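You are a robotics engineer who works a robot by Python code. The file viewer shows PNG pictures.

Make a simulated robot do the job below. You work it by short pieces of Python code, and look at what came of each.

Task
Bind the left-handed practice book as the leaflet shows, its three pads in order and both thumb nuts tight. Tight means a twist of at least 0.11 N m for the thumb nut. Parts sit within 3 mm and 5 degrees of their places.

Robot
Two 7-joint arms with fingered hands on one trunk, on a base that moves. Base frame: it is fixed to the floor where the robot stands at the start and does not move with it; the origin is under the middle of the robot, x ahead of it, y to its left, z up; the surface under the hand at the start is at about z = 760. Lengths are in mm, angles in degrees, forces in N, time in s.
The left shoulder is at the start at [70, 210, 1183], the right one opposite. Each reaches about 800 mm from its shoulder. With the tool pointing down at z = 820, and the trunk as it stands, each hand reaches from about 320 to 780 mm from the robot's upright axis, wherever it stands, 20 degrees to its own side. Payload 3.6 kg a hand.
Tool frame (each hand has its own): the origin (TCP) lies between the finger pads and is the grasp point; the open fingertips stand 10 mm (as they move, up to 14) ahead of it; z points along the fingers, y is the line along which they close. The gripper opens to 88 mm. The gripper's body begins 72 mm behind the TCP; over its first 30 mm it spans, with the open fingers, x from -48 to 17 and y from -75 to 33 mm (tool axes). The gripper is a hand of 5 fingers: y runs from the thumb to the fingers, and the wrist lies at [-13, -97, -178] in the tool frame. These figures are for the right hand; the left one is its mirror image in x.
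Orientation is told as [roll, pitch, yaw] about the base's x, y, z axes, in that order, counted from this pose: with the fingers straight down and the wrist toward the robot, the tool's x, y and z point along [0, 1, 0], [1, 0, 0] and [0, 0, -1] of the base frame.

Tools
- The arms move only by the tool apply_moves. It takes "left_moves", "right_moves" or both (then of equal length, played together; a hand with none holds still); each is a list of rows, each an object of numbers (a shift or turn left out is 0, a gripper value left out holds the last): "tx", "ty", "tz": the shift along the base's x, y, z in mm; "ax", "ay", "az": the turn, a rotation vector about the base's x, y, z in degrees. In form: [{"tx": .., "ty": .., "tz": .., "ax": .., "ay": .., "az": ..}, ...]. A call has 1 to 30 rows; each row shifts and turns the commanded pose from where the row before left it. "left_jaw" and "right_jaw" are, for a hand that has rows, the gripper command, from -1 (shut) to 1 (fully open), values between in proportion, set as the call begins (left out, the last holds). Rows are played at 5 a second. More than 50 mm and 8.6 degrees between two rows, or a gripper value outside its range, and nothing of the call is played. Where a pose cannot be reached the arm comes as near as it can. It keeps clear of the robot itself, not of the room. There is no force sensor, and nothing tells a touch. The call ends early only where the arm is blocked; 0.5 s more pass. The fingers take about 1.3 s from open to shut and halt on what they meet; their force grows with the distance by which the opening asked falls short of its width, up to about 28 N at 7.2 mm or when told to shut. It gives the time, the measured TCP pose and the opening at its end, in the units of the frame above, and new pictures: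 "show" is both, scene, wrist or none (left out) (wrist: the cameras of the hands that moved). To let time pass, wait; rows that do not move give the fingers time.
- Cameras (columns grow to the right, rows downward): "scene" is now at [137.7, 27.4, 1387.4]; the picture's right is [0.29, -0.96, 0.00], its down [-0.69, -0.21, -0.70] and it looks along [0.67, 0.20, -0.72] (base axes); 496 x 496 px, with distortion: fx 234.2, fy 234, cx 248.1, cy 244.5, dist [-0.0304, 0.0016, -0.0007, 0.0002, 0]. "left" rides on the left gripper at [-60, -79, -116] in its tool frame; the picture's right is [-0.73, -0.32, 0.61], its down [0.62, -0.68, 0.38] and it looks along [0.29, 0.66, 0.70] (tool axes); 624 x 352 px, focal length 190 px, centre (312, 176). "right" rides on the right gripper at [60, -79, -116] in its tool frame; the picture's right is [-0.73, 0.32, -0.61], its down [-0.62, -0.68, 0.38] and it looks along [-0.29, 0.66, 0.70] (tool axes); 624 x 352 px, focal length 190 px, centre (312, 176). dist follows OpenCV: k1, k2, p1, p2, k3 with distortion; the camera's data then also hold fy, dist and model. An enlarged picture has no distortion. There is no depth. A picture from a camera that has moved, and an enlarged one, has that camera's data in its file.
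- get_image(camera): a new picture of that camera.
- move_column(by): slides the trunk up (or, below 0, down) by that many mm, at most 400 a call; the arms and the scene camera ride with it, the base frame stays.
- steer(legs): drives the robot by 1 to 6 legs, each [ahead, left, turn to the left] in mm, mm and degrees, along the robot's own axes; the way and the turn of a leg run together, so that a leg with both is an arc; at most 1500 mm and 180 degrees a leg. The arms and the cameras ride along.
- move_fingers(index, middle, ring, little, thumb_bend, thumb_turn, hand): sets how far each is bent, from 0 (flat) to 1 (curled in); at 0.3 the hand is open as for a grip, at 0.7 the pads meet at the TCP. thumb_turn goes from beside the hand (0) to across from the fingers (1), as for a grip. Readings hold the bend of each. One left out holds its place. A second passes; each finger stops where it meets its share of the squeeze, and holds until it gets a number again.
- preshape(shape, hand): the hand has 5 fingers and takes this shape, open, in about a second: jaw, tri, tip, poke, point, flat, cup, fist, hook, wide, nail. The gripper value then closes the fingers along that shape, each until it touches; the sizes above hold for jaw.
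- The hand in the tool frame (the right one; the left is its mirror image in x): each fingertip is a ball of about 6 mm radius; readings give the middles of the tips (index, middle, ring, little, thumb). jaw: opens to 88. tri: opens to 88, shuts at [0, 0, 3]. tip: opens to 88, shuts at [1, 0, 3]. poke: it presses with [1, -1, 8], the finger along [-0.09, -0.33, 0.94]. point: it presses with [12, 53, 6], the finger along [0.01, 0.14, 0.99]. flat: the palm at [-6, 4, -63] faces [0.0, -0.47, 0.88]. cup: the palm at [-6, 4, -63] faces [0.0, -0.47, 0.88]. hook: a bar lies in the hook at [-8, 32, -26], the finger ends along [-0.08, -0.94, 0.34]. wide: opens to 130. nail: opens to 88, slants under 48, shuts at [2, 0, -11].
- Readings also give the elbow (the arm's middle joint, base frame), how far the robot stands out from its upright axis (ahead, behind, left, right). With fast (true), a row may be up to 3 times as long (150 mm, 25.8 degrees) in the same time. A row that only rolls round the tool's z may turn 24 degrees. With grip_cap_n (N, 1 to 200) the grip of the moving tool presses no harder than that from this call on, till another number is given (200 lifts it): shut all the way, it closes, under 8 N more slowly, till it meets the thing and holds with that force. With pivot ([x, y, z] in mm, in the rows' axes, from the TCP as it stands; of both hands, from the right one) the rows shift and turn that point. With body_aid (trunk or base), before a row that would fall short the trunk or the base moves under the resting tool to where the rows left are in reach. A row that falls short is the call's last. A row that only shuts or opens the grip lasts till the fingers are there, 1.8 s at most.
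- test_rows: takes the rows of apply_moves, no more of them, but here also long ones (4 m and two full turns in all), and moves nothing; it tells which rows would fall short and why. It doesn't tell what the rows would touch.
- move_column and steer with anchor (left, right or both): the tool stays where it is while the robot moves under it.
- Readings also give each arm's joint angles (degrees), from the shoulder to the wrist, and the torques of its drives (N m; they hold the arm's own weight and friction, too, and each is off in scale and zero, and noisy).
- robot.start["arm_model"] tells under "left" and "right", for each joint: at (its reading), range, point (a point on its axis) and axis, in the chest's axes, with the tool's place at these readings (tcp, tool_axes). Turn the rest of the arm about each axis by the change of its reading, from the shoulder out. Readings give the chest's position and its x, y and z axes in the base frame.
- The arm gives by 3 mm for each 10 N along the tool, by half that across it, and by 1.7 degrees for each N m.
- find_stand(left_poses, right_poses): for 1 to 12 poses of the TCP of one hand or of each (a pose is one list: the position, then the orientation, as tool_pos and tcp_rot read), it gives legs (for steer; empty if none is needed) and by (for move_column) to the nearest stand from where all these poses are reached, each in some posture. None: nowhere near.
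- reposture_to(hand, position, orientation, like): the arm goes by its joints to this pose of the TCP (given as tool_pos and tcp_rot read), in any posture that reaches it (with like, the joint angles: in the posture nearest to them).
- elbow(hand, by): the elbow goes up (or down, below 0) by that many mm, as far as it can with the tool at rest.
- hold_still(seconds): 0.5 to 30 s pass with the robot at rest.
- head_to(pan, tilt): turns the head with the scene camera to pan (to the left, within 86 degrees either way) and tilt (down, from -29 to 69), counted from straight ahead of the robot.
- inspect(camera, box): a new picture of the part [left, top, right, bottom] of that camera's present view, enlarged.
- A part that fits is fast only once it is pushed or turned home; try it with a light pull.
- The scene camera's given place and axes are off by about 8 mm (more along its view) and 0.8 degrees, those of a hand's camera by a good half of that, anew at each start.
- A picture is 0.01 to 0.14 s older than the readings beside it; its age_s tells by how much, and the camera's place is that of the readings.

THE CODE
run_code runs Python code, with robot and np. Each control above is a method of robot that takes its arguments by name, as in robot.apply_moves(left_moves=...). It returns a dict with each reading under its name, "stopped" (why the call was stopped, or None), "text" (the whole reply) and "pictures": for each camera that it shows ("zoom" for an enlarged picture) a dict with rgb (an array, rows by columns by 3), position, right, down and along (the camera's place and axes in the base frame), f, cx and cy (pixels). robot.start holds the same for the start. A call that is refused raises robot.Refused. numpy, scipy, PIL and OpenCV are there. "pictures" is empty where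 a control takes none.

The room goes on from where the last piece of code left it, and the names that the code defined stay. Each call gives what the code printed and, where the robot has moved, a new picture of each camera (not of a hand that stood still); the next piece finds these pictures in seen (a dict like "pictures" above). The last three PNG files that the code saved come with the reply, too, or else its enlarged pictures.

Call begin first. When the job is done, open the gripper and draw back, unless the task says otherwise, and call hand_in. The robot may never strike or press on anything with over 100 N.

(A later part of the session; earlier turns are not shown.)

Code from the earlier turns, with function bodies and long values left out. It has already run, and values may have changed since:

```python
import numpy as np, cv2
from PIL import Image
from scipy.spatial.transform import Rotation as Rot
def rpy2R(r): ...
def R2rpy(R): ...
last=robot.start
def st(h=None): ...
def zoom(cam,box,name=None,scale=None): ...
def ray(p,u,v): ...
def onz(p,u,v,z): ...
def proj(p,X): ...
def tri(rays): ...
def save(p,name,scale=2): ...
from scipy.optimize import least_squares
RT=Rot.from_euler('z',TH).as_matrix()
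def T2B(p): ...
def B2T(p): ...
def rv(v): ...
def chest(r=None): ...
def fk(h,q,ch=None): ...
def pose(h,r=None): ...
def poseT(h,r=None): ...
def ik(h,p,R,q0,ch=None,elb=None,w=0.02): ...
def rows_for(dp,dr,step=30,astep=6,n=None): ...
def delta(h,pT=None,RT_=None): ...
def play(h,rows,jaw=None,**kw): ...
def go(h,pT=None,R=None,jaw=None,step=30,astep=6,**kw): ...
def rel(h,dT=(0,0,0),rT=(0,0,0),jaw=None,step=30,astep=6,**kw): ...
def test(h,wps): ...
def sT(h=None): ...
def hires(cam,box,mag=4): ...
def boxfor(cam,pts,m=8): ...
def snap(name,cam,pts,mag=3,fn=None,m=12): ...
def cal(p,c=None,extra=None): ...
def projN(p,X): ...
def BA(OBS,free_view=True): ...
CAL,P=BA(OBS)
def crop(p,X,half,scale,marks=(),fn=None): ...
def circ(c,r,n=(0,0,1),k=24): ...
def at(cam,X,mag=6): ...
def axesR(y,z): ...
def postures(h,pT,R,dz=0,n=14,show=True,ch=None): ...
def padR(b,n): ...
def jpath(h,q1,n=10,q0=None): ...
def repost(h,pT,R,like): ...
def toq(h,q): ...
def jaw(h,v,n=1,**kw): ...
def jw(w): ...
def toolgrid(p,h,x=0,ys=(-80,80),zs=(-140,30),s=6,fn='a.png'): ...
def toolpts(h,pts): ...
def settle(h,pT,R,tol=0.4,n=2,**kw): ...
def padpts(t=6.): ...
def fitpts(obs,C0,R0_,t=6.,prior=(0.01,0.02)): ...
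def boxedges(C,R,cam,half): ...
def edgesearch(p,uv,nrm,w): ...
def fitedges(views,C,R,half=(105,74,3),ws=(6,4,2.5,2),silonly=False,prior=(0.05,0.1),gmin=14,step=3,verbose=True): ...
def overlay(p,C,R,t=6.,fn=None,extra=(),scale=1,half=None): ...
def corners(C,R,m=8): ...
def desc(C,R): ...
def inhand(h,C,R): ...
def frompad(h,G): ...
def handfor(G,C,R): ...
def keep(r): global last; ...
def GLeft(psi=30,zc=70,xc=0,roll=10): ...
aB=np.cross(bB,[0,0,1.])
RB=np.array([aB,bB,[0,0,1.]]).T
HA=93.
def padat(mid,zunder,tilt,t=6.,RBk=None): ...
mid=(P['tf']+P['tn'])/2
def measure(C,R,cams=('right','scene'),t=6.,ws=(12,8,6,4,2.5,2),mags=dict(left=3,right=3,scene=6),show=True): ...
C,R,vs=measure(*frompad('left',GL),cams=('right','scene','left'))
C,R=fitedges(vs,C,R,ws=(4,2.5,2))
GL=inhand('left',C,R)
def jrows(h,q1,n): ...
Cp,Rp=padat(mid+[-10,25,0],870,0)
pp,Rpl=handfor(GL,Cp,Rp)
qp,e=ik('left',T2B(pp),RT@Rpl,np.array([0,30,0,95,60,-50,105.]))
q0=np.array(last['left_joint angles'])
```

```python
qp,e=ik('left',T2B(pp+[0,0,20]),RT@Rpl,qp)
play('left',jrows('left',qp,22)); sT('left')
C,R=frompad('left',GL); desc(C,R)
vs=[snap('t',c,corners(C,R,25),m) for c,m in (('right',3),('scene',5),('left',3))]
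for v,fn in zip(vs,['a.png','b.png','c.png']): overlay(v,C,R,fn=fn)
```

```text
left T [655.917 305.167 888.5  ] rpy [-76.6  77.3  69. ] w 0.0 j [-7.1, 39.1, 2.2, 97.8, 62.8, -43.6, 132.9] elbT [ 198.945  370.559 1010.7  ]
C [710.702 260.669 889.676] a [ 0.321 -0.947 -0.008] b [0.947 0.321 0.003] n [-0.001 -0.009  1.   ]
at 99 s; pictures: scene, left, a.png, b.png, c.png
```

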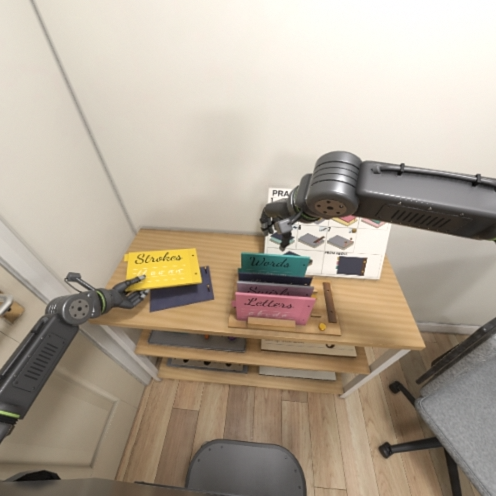

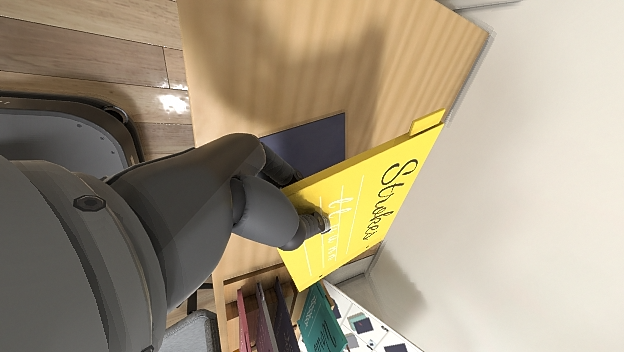

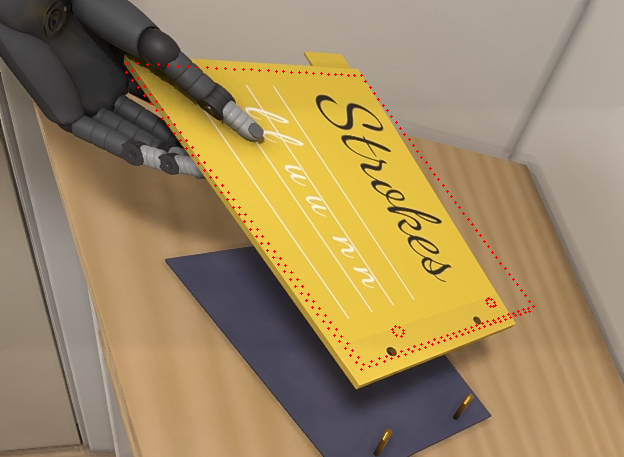

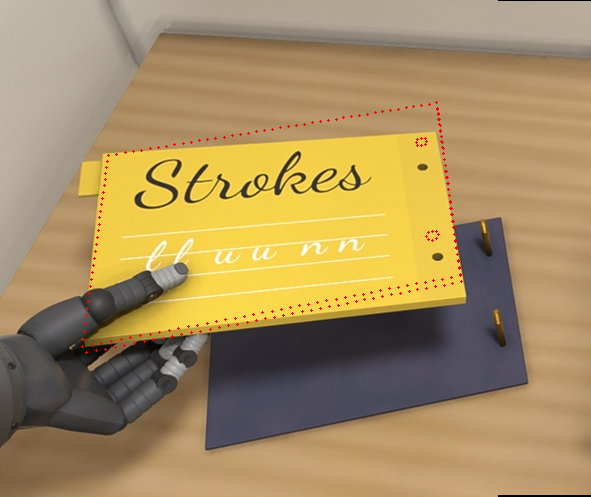

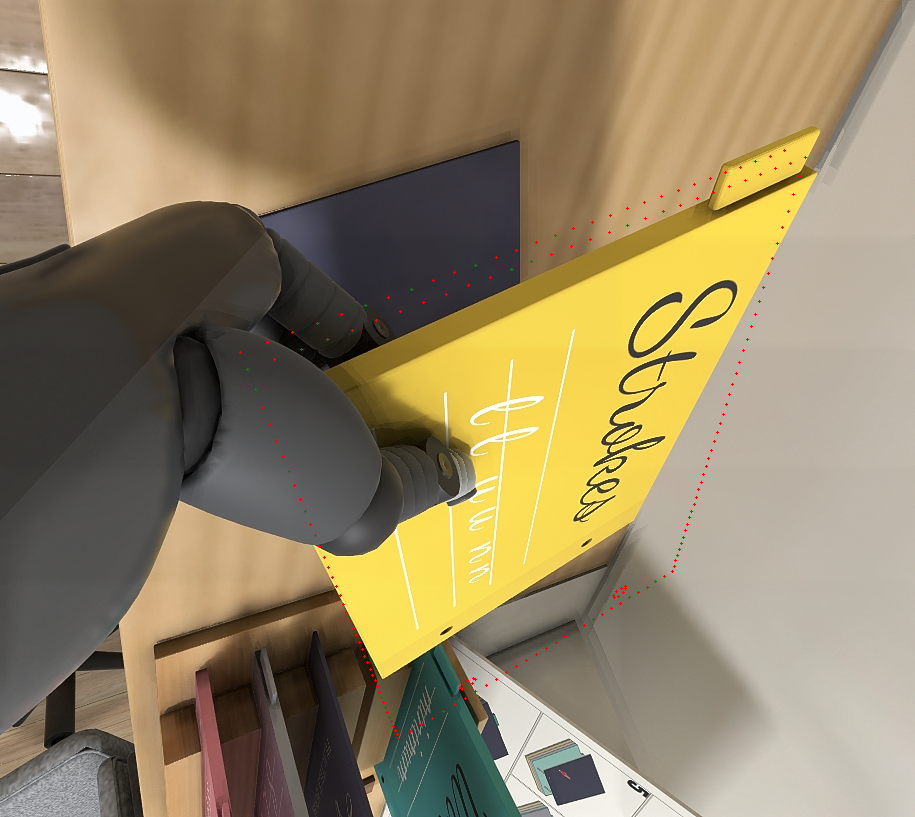

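```python
C,R=fitpts([(vs[0],dict(Fbl=(126,56),Ftl=(357,68),Ftr=(514,321),Fbr=(358,385),Fh1=(477,321),Fh2=(391,352))),(vs[1],dict(Ftl=(102,153),Ftr=(436,131),Fbr=(465,297),Fh1=(422,167),Fh2=(437,257))),(vs[2],dict(Ftl=(817,172),Fh1=(586,543),Fh2=(446,631),Ftr=(633,523),Fbr=(381,679)))],C,R)
C,R=fitedges(vs,C,R,ws=(4,2.5,2)); desc(C,R); GL=inhand('left',C,R); print(GL)
print('corner in tool',GL[0]+GL[1]@[-105,-74,0])
for v in vs:
    c2,r2=fitedges([v],C,R,ws=(3,2,2)); print(v['cam'],c2-C,np.degrees(Rot.from_matrix(r2@R.T).as_rotvec()))
```

```text
res [-4.4 -2.7  0.7 -0.6  2.7  2.3  0.2  0.6  0.4 -1.  -0.4 -0.7  1.5  0.1  1.2 -0.7  2.1 -0.1  1.8 -0.7  1.5 -0.3  0.1 -3.3 -0.1  0.3 -1.9 -0.2  0.9
 -2.1 -1.4  0. ]
edge fit n 893 med 0.34 inl 0.76
C [709.538 260.234 880.877] a [ 0.344 -0.922 -0.179] b [ 0.935  0.354 -0.027] n [ 0.089 -0.158  0.983]
(array([ 7.87 ,  2.439, 69.888]), array([[ 0.587, -0.799, -0.133],
       [ 0.013,  0.173, -0.985],
       [ 0.81 ,  0.576,  0.112]]))
corner in tool [  5.348 -11.724 -57.76 ]
edge fit n 350 med 0.14 inl 0.89
right [ 1.35   1.846 -3.006] [ 0.126 -0.077  0.029]
edge fit n 302 med 0.14 inl 0.98
scene [ 1.334  1.446 -2.198] [ 0.167 -0.156  0.048]
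edge fit n 250 med 0.1 inl 0.85
left [ 1.438 -0.65  -0.636] [-0.142  0.039 -0.229]
at 99 s; pictures: none, as the robot has not moved
```

```python
for half in [(105,74,3),(104.6,73.6,3),(104.3,73.3,2.8),(104.5,74,3),(105,73.5,3)]:
    print(half,[np.round(fitedges([v],C,R,half=half,ws=(3,2,2),verbose=False)[0]-C,1) for v in vs])
RVIEW=rpy2R([0,-15,40]); pVIEW=np.array([740,20,985.])
print('cam',pVIEW+RVIEW@[60,-79,-116]); test('right',[(pVIEW,RVIEW)])
Cp,Rp=padat(mid-24*aB,812,6); pp,Rpl=handfor(GL,Cp,Rp); print(pp,R2rpy(Rpl)); test('left',[(pp,Rpl)])
FING=np.array([[-8,38,-23],[9,40,-27],[23,37,-28],[36,30,-35],[-8,34,-65],[10,34,-68],[25,32,-68],[40,26,-68],[48,20,-66],[48,0,-85],[-5,26,-2],[9,28,-4],[23,26,-5]],float)
def lowest(pp,Rh):
    X=pp+FING@Rh.T; i=np.argmin(X[:,2]); return X[i],FING[i]
print(lowest(pp,Rpl))
```

```text
(105, 74, 3) [array([ 1.3,  1.8, -3. ]), array([ 1.3,  1.4, -2.2]), array([ 1.4, -0.6, -0.6])]
(104.6, 73.6, 3) [array([ 0.6,  0.5, -1.6]), array([-0.3,  0.3, -0. ]), array([ 0.8, -0. , -0.2])]
(104.3, 73.3, 2.8) [array([-0.1, -0.7, -0.1]), array([-1.6, -0.6,  1.8]), array([0.4, 0.4, 0.4])]
(104.5, 74, 3) [array([ 0.8,  0.7, -1.8]), array([-0.7,  0.1,  0.5]), array([ 1.3, -0.2, -0.5])]
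(105, 73.5, 3) [array([ 0.9,  1.3, -2.4]), array([ 1.3,  1.4, -2.3]), array([ 0.8, -0.3, -0.2])]
cam [ 619.978   -2.386 1076.601]
every row is in reach
right fingertips at the last pose, as now bent (base frame): [[727.0, 223.0, 988.0], [738.0, 214.0, 988.0], [749.0, 205.0, 991.0], [759.0, 197.0, 1001.0], [700.0, 178.0, 974.0]]
[658.729 303.068 826.755] [-97.852  78.748  46.007]
every row is in reach
left fingertips at the last pose, as now bent (base frame): [[572.0, 455.0, 824.0], [566.0, 443.0, 822.0], [559.0, 430.0, 822.0], [544.0, 422.0, 819.0], [567.0, 449.0, 837.0]]
(array([637.206, 317.513, 785.065]), array([  9.,  40., -27.]))
at 99 s; pictures: scene
```

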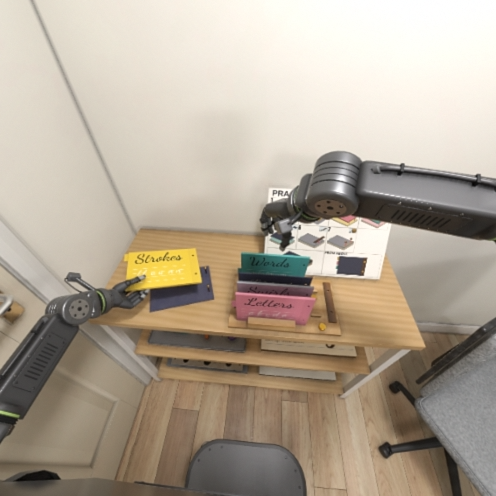

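```python
HALF=(104.5,73.6,3.)
def measure(C,R,cams=('right','scene'),t=6.,ws=(12,8,6,4,2.5,2),mags=dict(left=3,right=3,scene=6),show=True,m=8):
    vs=[snap('t',c,corners(C,R,m),mags[c]) for c in cams]
    C,R=fitedges(vs,C,R,half=(HALF[0],HALF[1],t/2),ws=ws); desc(C,R)
    if show:
        for v,fn in zip(vs,['a.png','b.png','c.png']): overlay(v,C,R,t,fn=fn)
    return C,R,vs
go('right',pVIEW,RVIEW,step=30); sT('right')
Cp,Rp=padat(mid-24*aB,815,7); pp,Rpl=handfor(GL,Cp,Rp)
go('left',pp,Rpl,step=12,astep=3); sT('left')
C,R,vs=measure(*frompad('left',GL),cams=('right','scene','left'),m=25,mags=dict(left=3,right=4,scene=6)); GL=inhand('left',C,R); print(GL)
```

```text
right T [742.377  21.386 984.   ] rpy [ -0.1 -14.8  39.7] w 38.8 j [79.1, 20.2, -96.0, 83.0, 46.1, -35.0, 45.1] elbT [ 488.29  -323.061 1193.3  ]
left T [657.673 301.023 830.8  ] rpy [-93.8  78.5  49.8] w 0.0 j [-4.1, 34.2, -0.6, 83.4, 77.6, -37.9, 110.3] elbT [208.308 349.699 995.7  ]
edge fit n 892 med 0.47 inl 0.66
C [711.128 255.187 826.803] a [ 0.315 -0.94  -0.134] b [0.948 0.317 0.002] n [ 0.04  -0.128  0.991]
(array([ 5.958,  3.816, 70.173]), array([[ 0.586, -0.802, -0.12 ],
       [ 0.029,  0.168, -0.985],
       [ 0.81 ,  0.574,  0.122]]))
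at 102 s; pictures: scene, right, left, a.png, b.png, c.png
```

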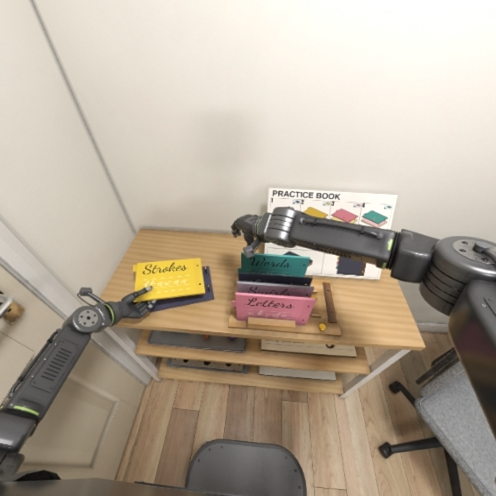

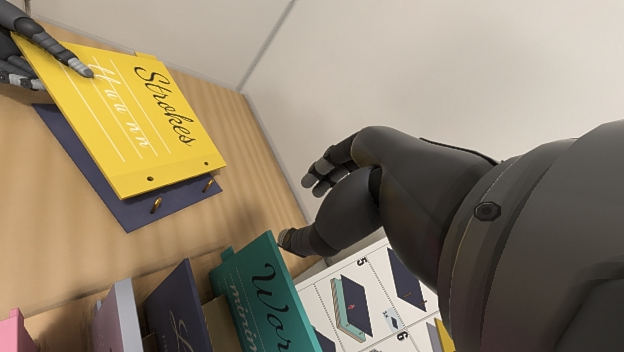

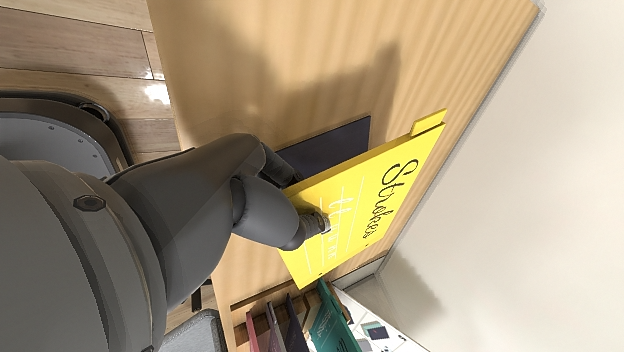

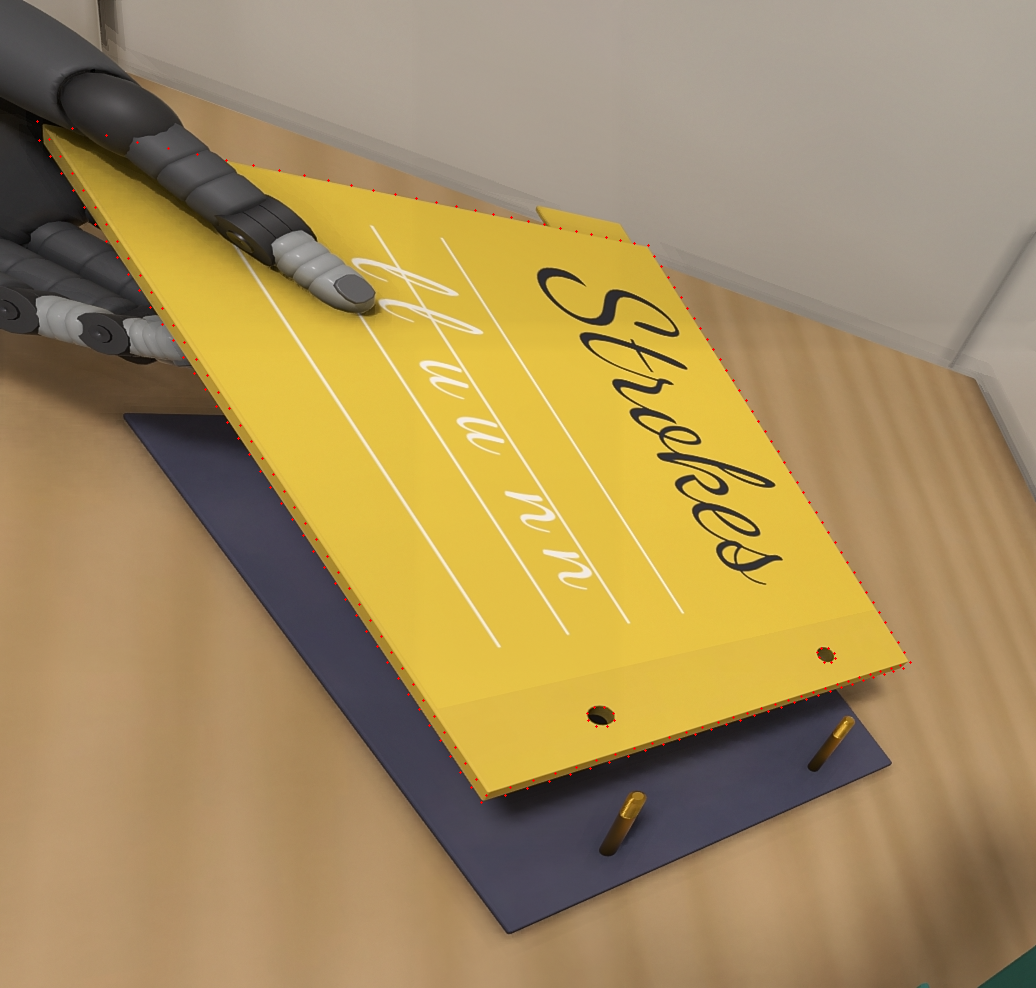

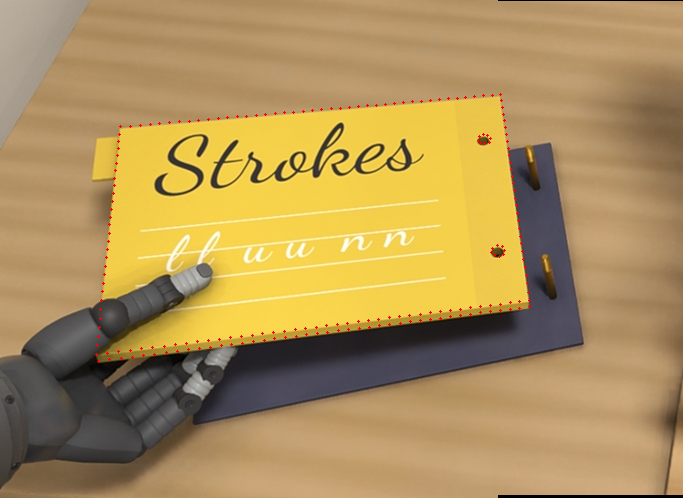

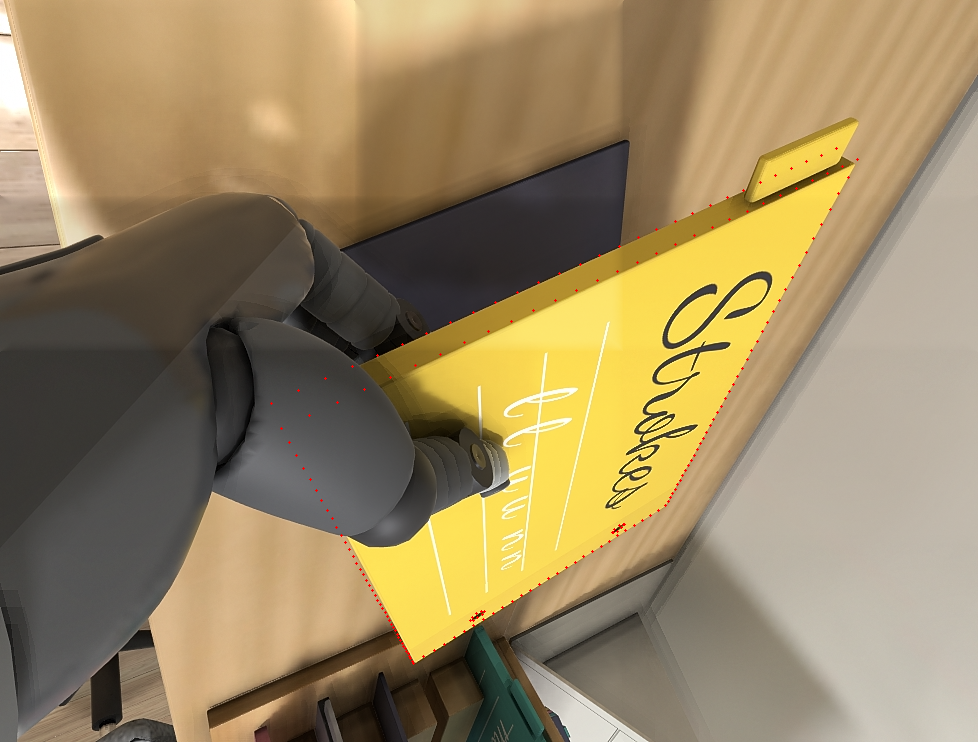

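```python
def fitcurve(views,X0,gen,ws=(8,5,3,2),gmin=12,prior=0.1):
    # gen(X,q)-> points Nx3 (offsets from X), tangents Nx3
    X=np.array(X0,float)
    for p in views: p['flt']=p['rgb'].astype(np.float32)
    for w in ws:
        M=[]
        for p in views:
            q=cal(p); Lp,T=gen(X,q); uv=projN(q,X+Lp); d=projN(q,X+Lp+0.1*T)-uv; d/=np.linalg.norm(d,axis=1)[:,None]; nr=np.stack([-d[:,1],d[:,0]],1)
            off,g=edgesearch(p,uv,nr,w); ok=g>gmin
            M.append((q,Lp[ok],(uv+off[:,None]*nr)[ok],nr[ok]))
        f=lambda x: np.r_[np.concatenate([((projN(q,x+Lp)-uv)*nr).sum(1) for q,Lp,uv,nr in M]),prior*(x-X0)]
        s=least_squares(f,X,loss='cauchy',f_scale=max(0.7,w/3)); X=s.x
    for p in views: p.pop('flt')
    return X,float(np.median(abs(s.fun[:-3])))
def gen_circle(r,n):
    def g(X,q):
        Lp=circ([0,0,0],r,n,32); return Lp,np.cross(n,Lp)/r
    return g
def gen_post(L=28):
    def g(X,q):
        d=X-q['position']; d[2]=0; d/=np.linalg.norm(d); s=np.cross(d,[0,0,1.]); zs=np.arange(1.5,L,1.)
        Lp=[k*2.47*s-[0,0,z] for k in(-1,1) for z in zs]; T=[[0,0,1.]]*len(Lp)
        for a in np.radians(np.linspace(-75,75,15)):
            e=d*np.cos(a)+s*np.sin(a); Lp.append(2.45*e-[0,0,0.95]); T.append(np.cross([0,0,1.],e))
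        return np.array(Lp),np.array(T)
    return g
def grid(ims,nc):
    while len(ims)%nc: ims.append(np.zeros_like(ims[0]))
    return np.vstack([np.hstack(ims[i:i+nc]) for i in range(0,len(ims),nc)])
def closeviews(pts,cams=('right','scene'),m=10): return [snap('t',c,pts,6,m=m) for c in cams]
def holes(cv,C,R,t=6.,r=3.5,ws=(8,5,3,2)):
    out=[]
    for b in (40,-40):
        X,e=fitcurve(cv,C+R@[HA,b,t/2],gen_circle(r,R[:,2]),ws=ws); out.append(X); print('hole',X,round(e,2),'vs pad fit',X-(C+R@[HA,b,t/2]))
    return out
def posts(cv,T0,L=28):
    out=[]
    for X0 in T0:
        X,e=fitcurve(cv,X0,gen_post(L)); out.append(X); print('post',X,round(e,2),'vs prior',X-X0)
    return out
def showfeat(cv,H=None,n=(0,0,1),TP=None,fn='a.png',half=30,sc=5,r=3.5):
    ims=[]
    for v in cv:
        for X in (H if H is not None else []): ims.append(crop(v,X,half,sc,[circ(X,r,n,16)]+([circ(T,1.5,(0,0,1),8) for T in TP] if TP is not None else [])))
        for X in (TP if TP is not None else []): ims.append(crop(v,X-[0,0,4],half,sc,[X+gen_post(12)(X,cal(v))[0],circ(X,1.5,(0,0,1),8)]))
    Image.fromarray(grid(ims,len(ims)//len(cv))).save(fn)
cv=closeviews([C+R@[HA,40,3],C+R@[HA,-40,3],P['tf'],P['tn'],P['bf'],P['bn']])
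H=holes(cv,C,R); TP=posts(cv,[P['tf'],P['tn']]); showfeat(cv,H,R[:,2],TP)
print(np.linalg.norm(H[0]-H[1]),np.linalg.norm(TP[0]-TP[1]))
```

```text
hole [778.686 182.353 816.016] 0.48 vs pad fit [ 0.232  2.243 -1.373]
hole [702.765 156.904 815.937] 0.52 vs pad fit [ 0.176  2.181 -1.266]
post [787.33  159.148 799.041] 0.4 vs prior [ 2.018  0.92  -3.254]
post [711.371 134.041 801.33 ] 0.33 vs prior [ 1.27   0.985 -1.153]
80.07261087285579 80.0331048215572
at 102 s; pictures: a.png
```

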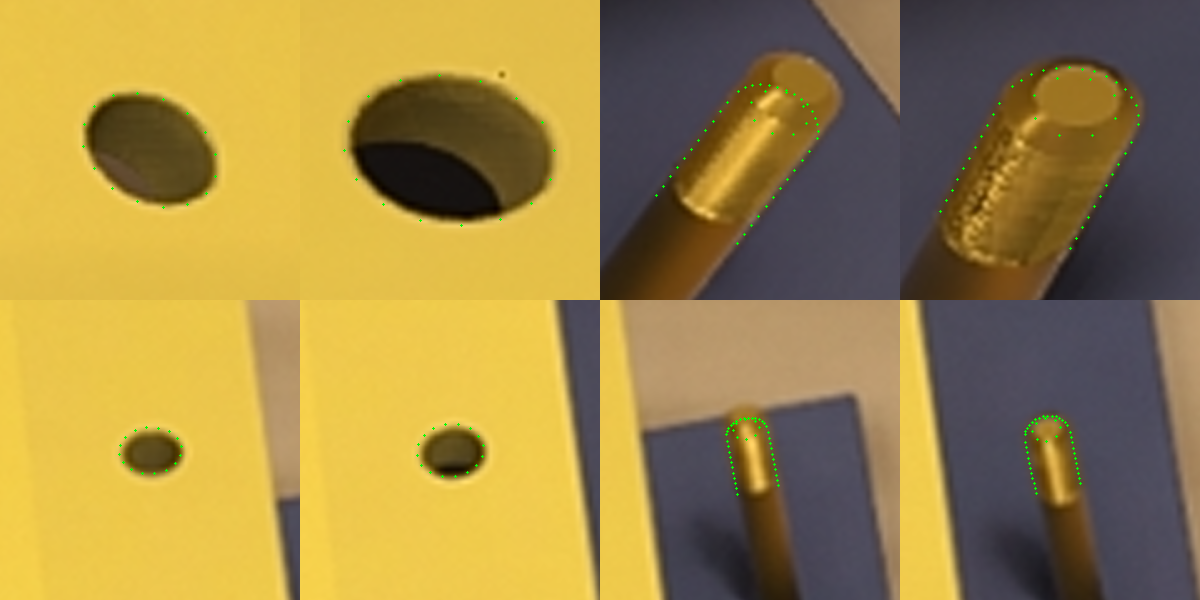

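```python
def cropray(v,X,uv,half=30,sc=5):
    q=cal(v); u0,v0=projN(q,X)[0]
    return ray(q,u0-half+(uv[0]%(2*half*sc))/sc,v0-half+(uv[1]%(2*half*sc))/sc)
TF,e1=tri([cropray(cv[0],TP[0]-[0,0,4],(803,77)),cropray(cv[1],TP[0]-[0,0,4],(746,416))])
TN,e2=tri([cropray(cv[0],TP[1]-[0,0,4],(1077,96)),cropray(cv[1],TP[1]-[0,0,4],(1048,427))])
print(TF,e1,TN,e2)
for X,a_,b_ in ((H[0],(151,149),(152,453)),(H[1],(451,147),(453,452))):
    print(tri([cropray(cv[0],X,a_),cropray(cv[1],X,b_)]),X)
```

```text
[786.496 158.602 803.167] [0.4262489830317646, 0.42624898303139536] [711.045 133.732 802.553] [0.20608620270637082, 0.20608620270626782]
(array([778.408, 182.1  , 816.192]), [0.23718511018938204, 0.2371851101893426]) [778.686 182.353 816.016]
(array([702.566, 156.634, 816.229]), [0.2448595487301635, 0.24485954873009144]) [702.765 156.904 815.937]
at 102 s; pictures: none, as the robot has not moved
```

```python
TP=[np.array([786.7,158.75,802.8]),np.array([711.05,133.7,802.6])]
def alignerr(H,n,TP,t=6.):
    Hm=[h-n*t*0.6 for h in H]; m=(Hm[0]+Hm[1])/2; d=(TP[0]+TP[1])/2-m
    a1=np.arctan2(*(Hm[0]-Hm[1])[[1,0]]); a2=np.arctan2(*(TP[0]-TP[1])[[1,0]])
    gap=[(h-n*t-T)[2] for h,T in zip(H,TP)]
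    print('err xy',d[:2],'yaw',round(np.degrees(a2-a1),2),'underside above tips',np.round(gap,1))
    return m,np.array([d[0],d[1],0]),np.degrees(a2-a1)
def moveabout(h,piv,d,r,step=6,astep=2):
    o,Rh=poseT(h); o2=piv+d+rv(r)@(o-piv)
    return rel(h,o2-o,r,step=step,astep=astep)
m,d,yaw=alignerr(H,R[:,2],TP)
HL=[poseT('left')[1].T@(h-poseT('left')[0]) for h in H]
moveabout('left',m,d+[0,0,-3],[0,0,yaw]); sT('left')
def remeasure(t=6.,r=3.45,ws=(10,6,4,3,2)):
    global C,R,H,HL,cv
    C,R=frompad('left',GL); Hp=toolpts('left',HL)
    cv=closeviews(list(Hp)+[P['bf'],P['bn']]); H=[]
    for X0 in Hp:
        X,e=fitcurve(cv,X0,gen_circle(r,R[:,2]),ws=ws); H.append(X); print('hole',X,round(e,2),'vs pred',X-X0)
    HL=[poseT('left')[1].T@(h-poseT('left')[0]) for h in H]
    ims=[crop(v,X,45,5,[circ(X,r,R[:,2],16)]+[circ(T,1.5,(0,0,1),8) for T in TP]) for v in cv for X in H]
    Image.fromarray(grid(ims,2)).save('a.png')
    return alignerr(H,R[:,2],TP,t)
m,d,yaw=remeasure()
for v,fn in zip(cv,['b.png','c.png']): overlay(v,None,None,fn=fn,extra=[T+gen_post(39)(T,cal(v))[0][::3] for T in TP])
```

```text
err xy [  8.295 -23.864] yaw -0.21 underside above tips [7.3 7.4]
left T [666.945 277.714 828.6  ] rpy [-93.7  78.4  50.3] w 0.0 j [-2.4, 32.2, -2.9, 84.0, 72.7, -36.8, 114.3] elbT [219.782 338.618 992.3  ]
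hole [787.764 159.436 813.166] 0.43 vs pred [-1.036 -0.482 -0.569]
hole [712.112 134.327 812.691] 0.59 vs pred [-0.948  0.389 -0.86 ]
err xy [-0.917 -1.122] yaw -0.04 underside above tips [4.4 4.1]
at 103 s; pictures: scene, left, a.png, b.png, c.png
```

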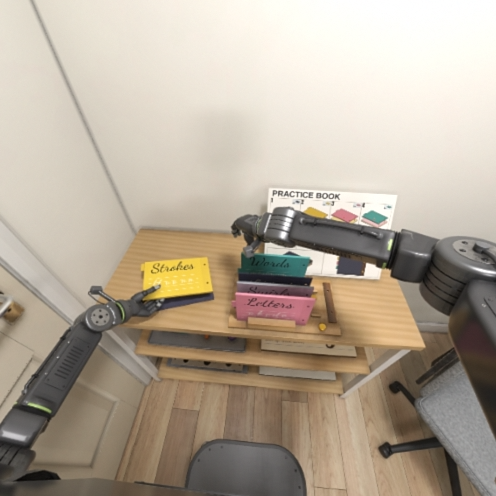

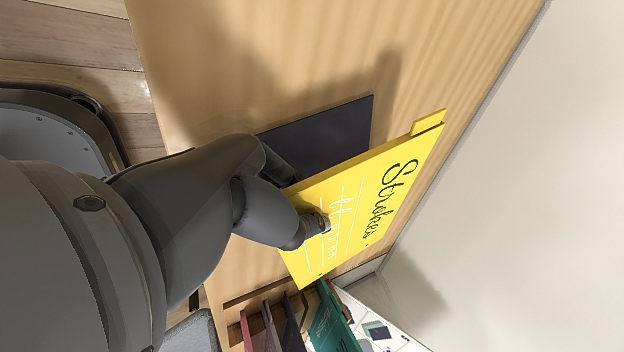

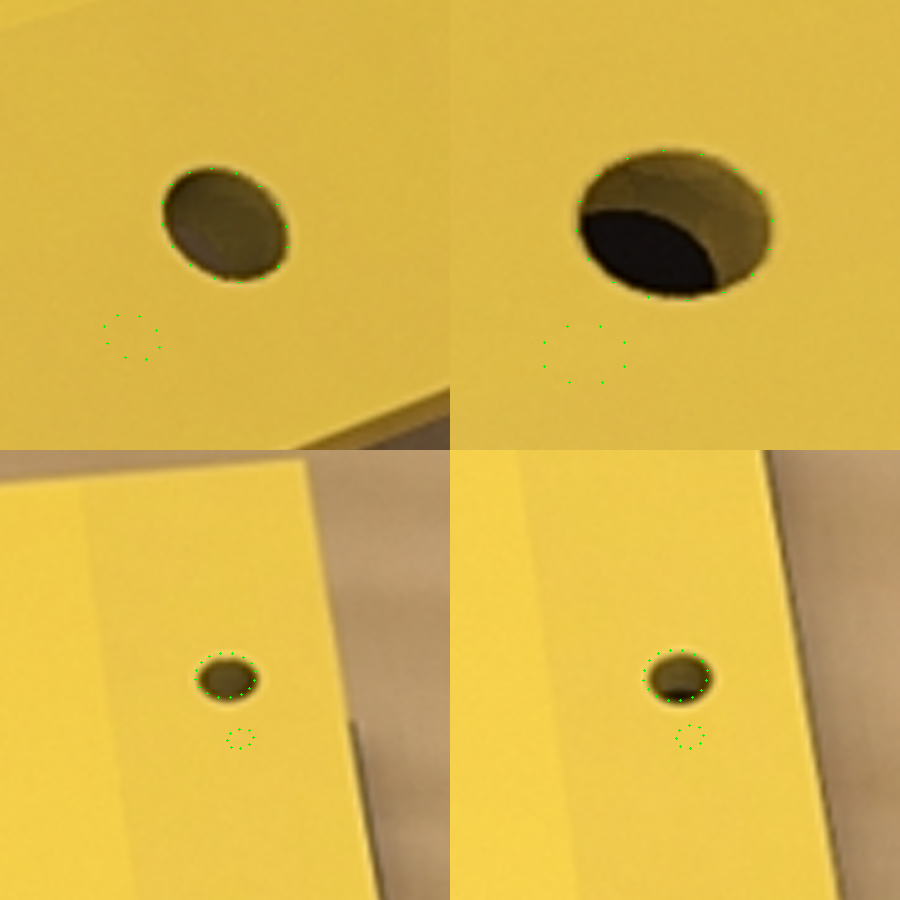

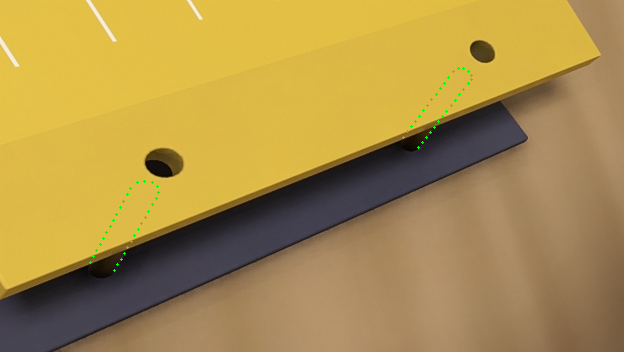

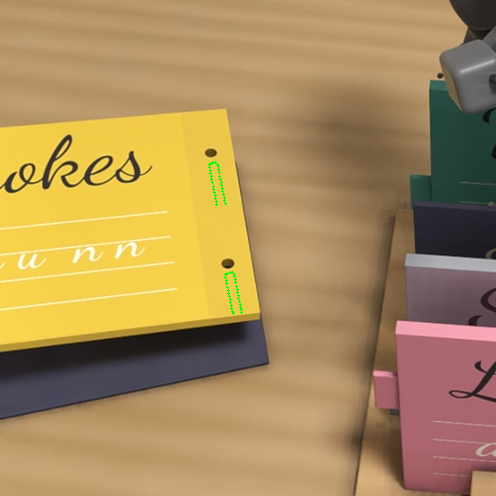

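```python
moveabout('left',m,d*0.9,[0,0,0]); rel('left',[0,0,-9],step=3); sT('left')
m,d,yaw=remeasure()
```

```text
left T [666.607 277.179 820.1  ] rpy [-93.8  78.6  49.9] w 0.0 j [-2.1, 31.4, -3.2, 82.4, 73.6, -36.2, 112.2] elbT [219.105 337.549 988.4  ]
hole [787.309 157.908 805.39 ] 0.45 vs pred [ 0.54  -0.314  0.617]
hole [711.525 132.705 805.014] 0.52 vs pred [ 0.539 -0.805  0.495]
err xy [-0.392  0.463] yaw -0.07 underside above tips [-3.4 -3.5]
at 105 s; pictures: scene, left, a.png
```

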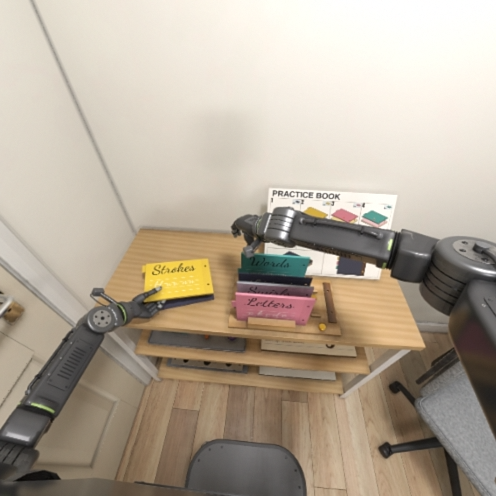

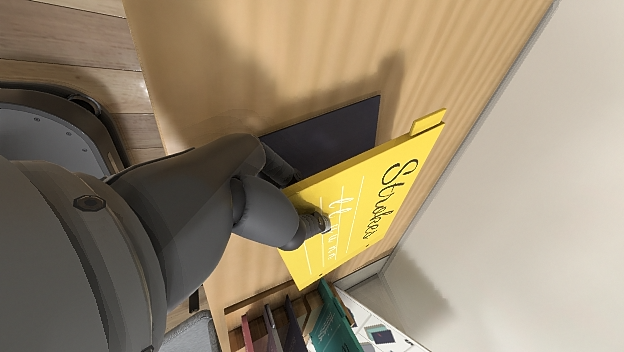

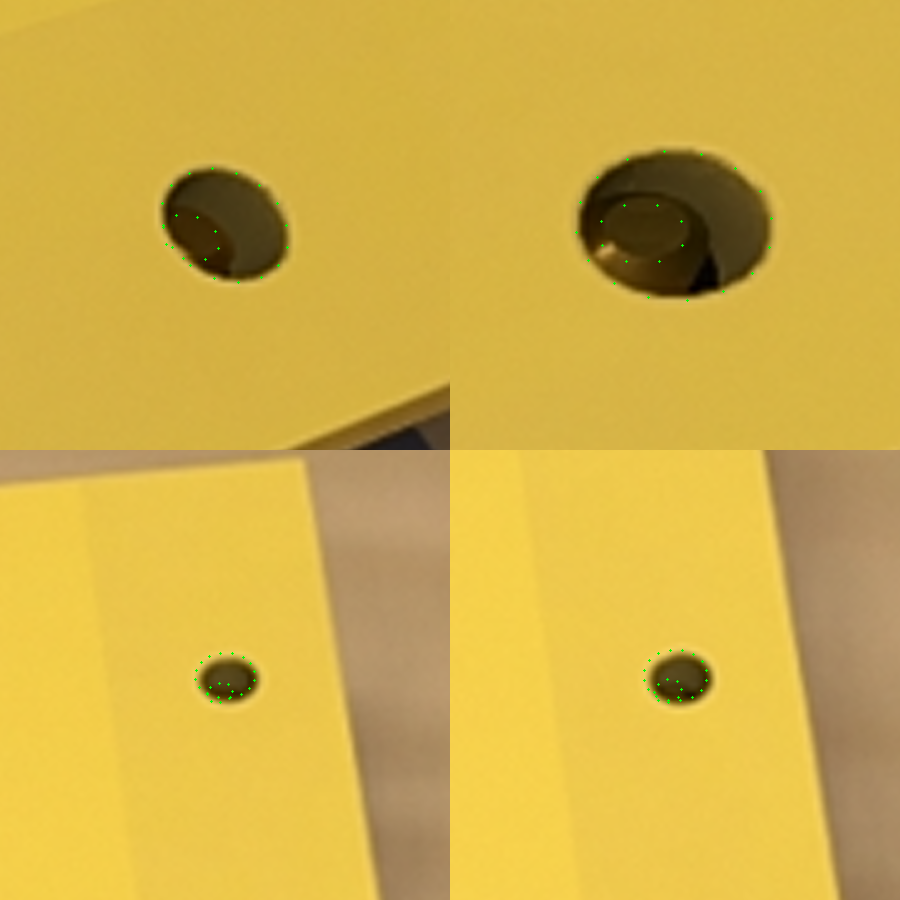

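```python
print(lowest(*poseT('left')))
rel('left',[0,0,-10],step=3); print(lowest(*poseT('left')))
zt=poseT('left')[1][:,2].copy(); print(zt); zt[2]=0; zt/=np.linalg.norm(zt)
def look(fn='a.png',fn2='b.png'):
    pts=corners(np.array([718.6,232.5,775]),RB,22)
    a=snap('t','right',pts,3,fn); b=snap('t','scene',pts,6,fn2); return a,b
look('c.png',None)
rel('left',[0,0,3],jaw=jw(16)); jaw('left',jw(16)); print(last['left_fingertips']); sT('left')
look();
```

```text
(array([644.748, 292.12 , 778.76 ]), array([  9.,  40., -27.]))
(array([646.674, 292.334, 769.165]), array([  9.,  40., -27.]))
[ 0.805 -0.593  0.013]
[[-5.1, 17.5, 2.8], [8.6, 14.8, 3.8], [22.1, 15.2, 0.5], [35.5, 15.6, -9.9], [0.0, -14.7, 2.8]]
left T [665.734 276.983 811.9  ] rpy [-94.5  78.5  49.2] w 19.9 j [-1.6, 30.7, -3.3, 80.4, 75.1, -35.8, 109.6] elbT [218.316 332.697 986.7  ]
at 108 s; pictures: scene, left, c.png, a.png, b.png
```

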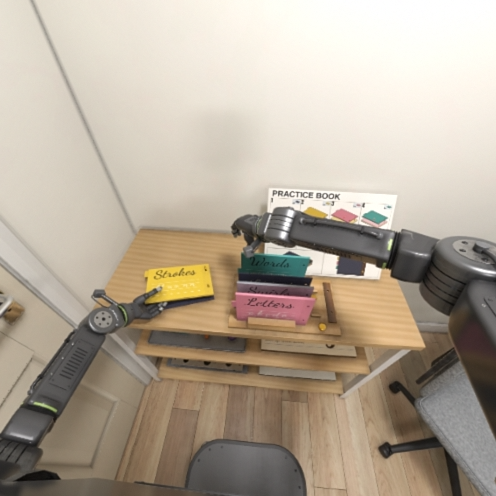

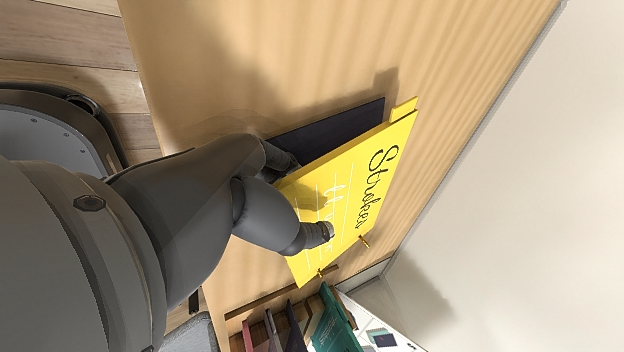

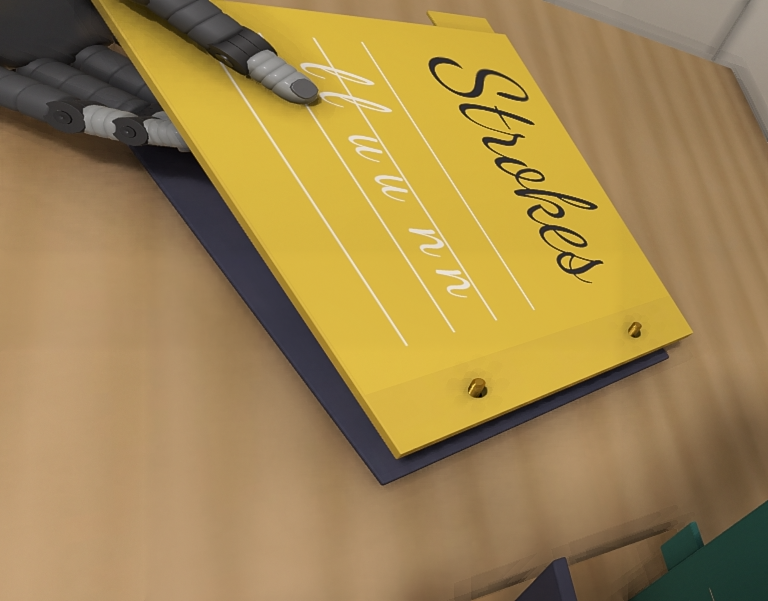

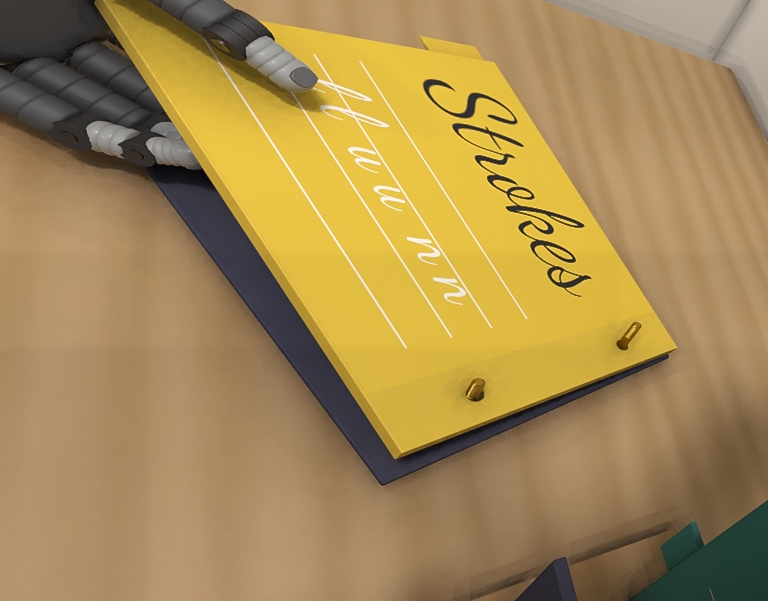

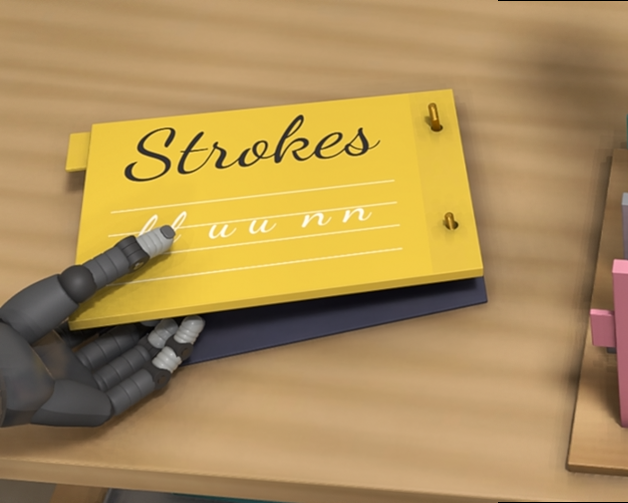

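```python
for w,up,bk in [(34,4.5,10),(52,4.5,10)]:
    rel('left',np.array([0,0,up])-bk*zt,jaw=jw(w),step=6)
sT('left'); print(last['left_fingertips']); look();
```

```text
left T [650.065 287.763 820.9  ] rpy [-94.5  78.5  49.2] w 53.8 j [-5.5, 32.7, -1.1, 84.6, 76.2, -36.4, 110.7] elbT [202.621 344.204 988.2  ]
[[-4.3, 36.1, 3.3], [9.2, 33.2, 3.0], [23.1, 32.5, -0.4], [36.4, 33.9, -9.8], [0.0, -33.0, 2.6]]
at 110 s; pictures: scene, left, a.png, b.png
```

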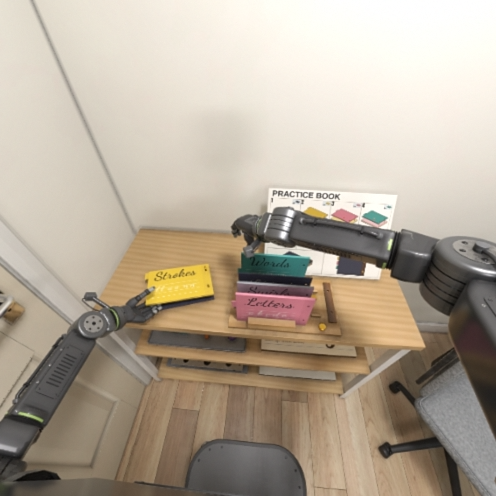

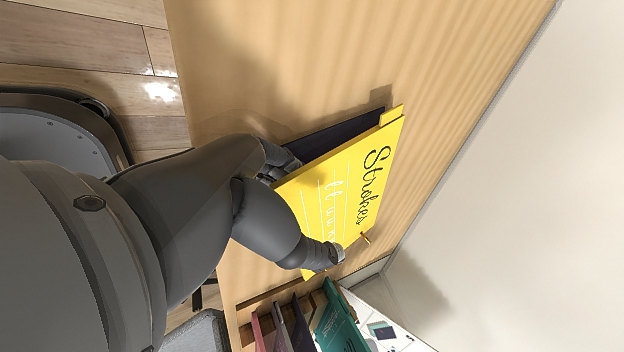

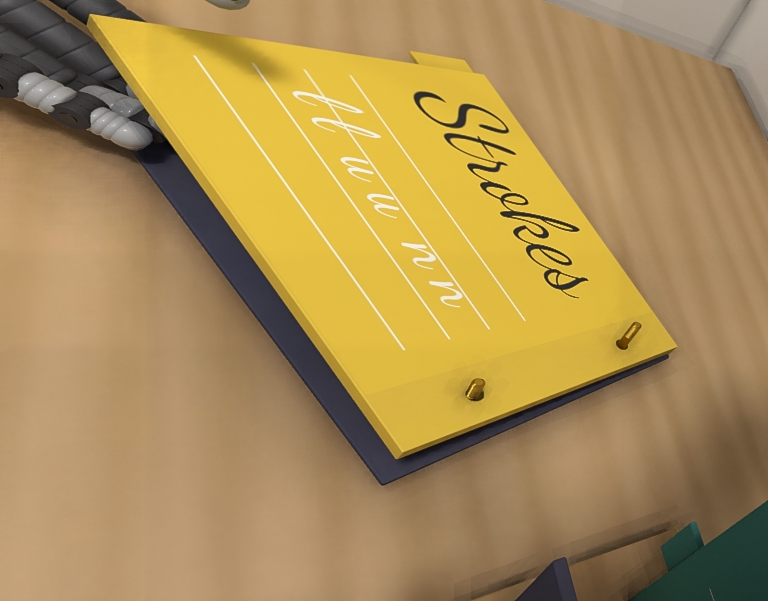

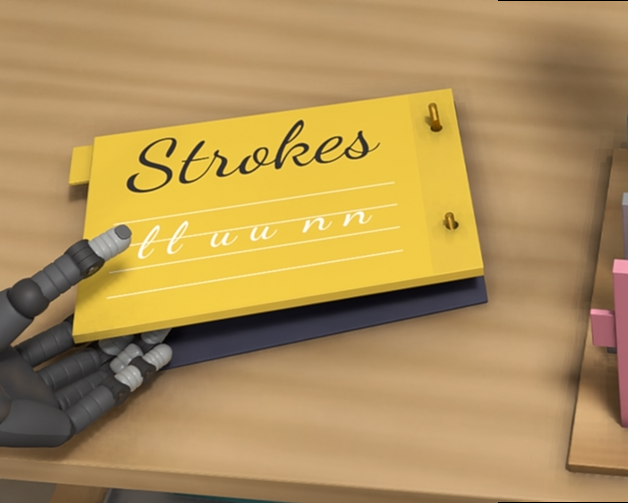

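```python
for w,up,bk in [(70,4,10),(88,4,10)]:
    rel('left',np.array([0,0,up])-bk*zt,jaw=jw(w),step=6)
sT('left'); print(last['left_fingertips']); look();
```

```text
left T [635.409 300.971 829.   ] rpy [-94.7  78.5  49.2] w 85.8 j [-9.4, 34.5, 1.5, 87.5, 78.3, -36.9, 110.1] elbT [188.344 351.034 997.   ]
[[-5.5, 50.1, 3.0], [9.2, 49.4, 2.9], [22.8, 50.1, 0.1], [36.1, 48.1, -15.9], [0.4, -50.2, 0.7]]
at 112 s; pictures: scene, left, a.png, b.png
```

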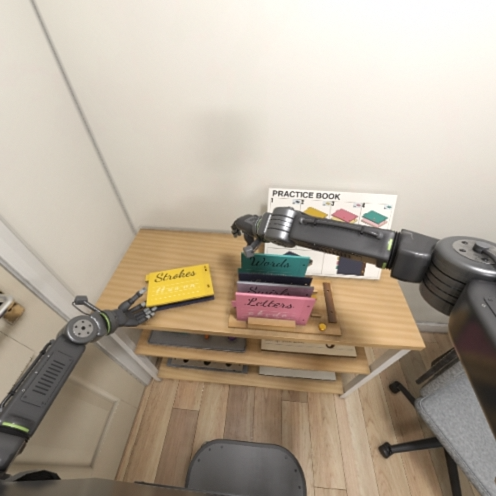

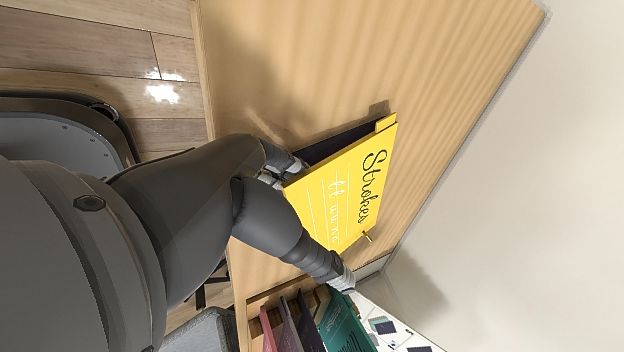

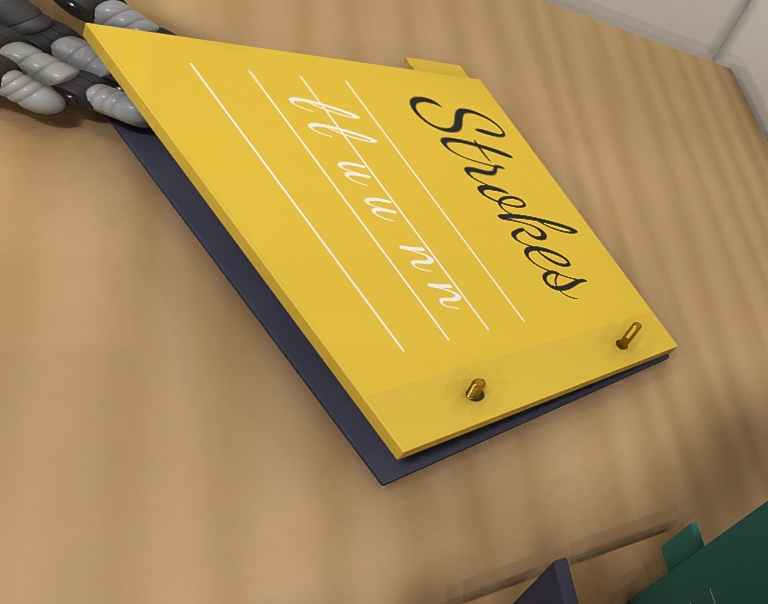

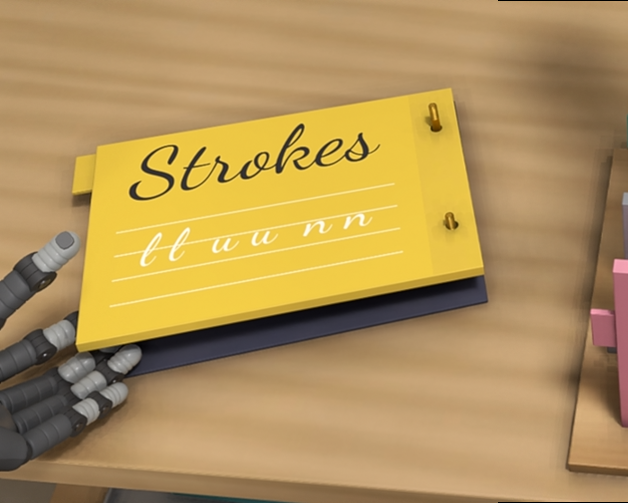

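```python
rel('left',-36*zt,step=6); sT('left'); a,b=look()
```

```text
left T [605.454 321.879 831.9  ] rpy [-94.6  78.5  49.1] w 83.4 j [-15.3, 35.9, 6.0, 89.7, 83.6, -37.6, 105.5] elbT [ 158.947  361.709 1007.   ]
at 114 s; pictures: scene, left, a.png, b.png
```

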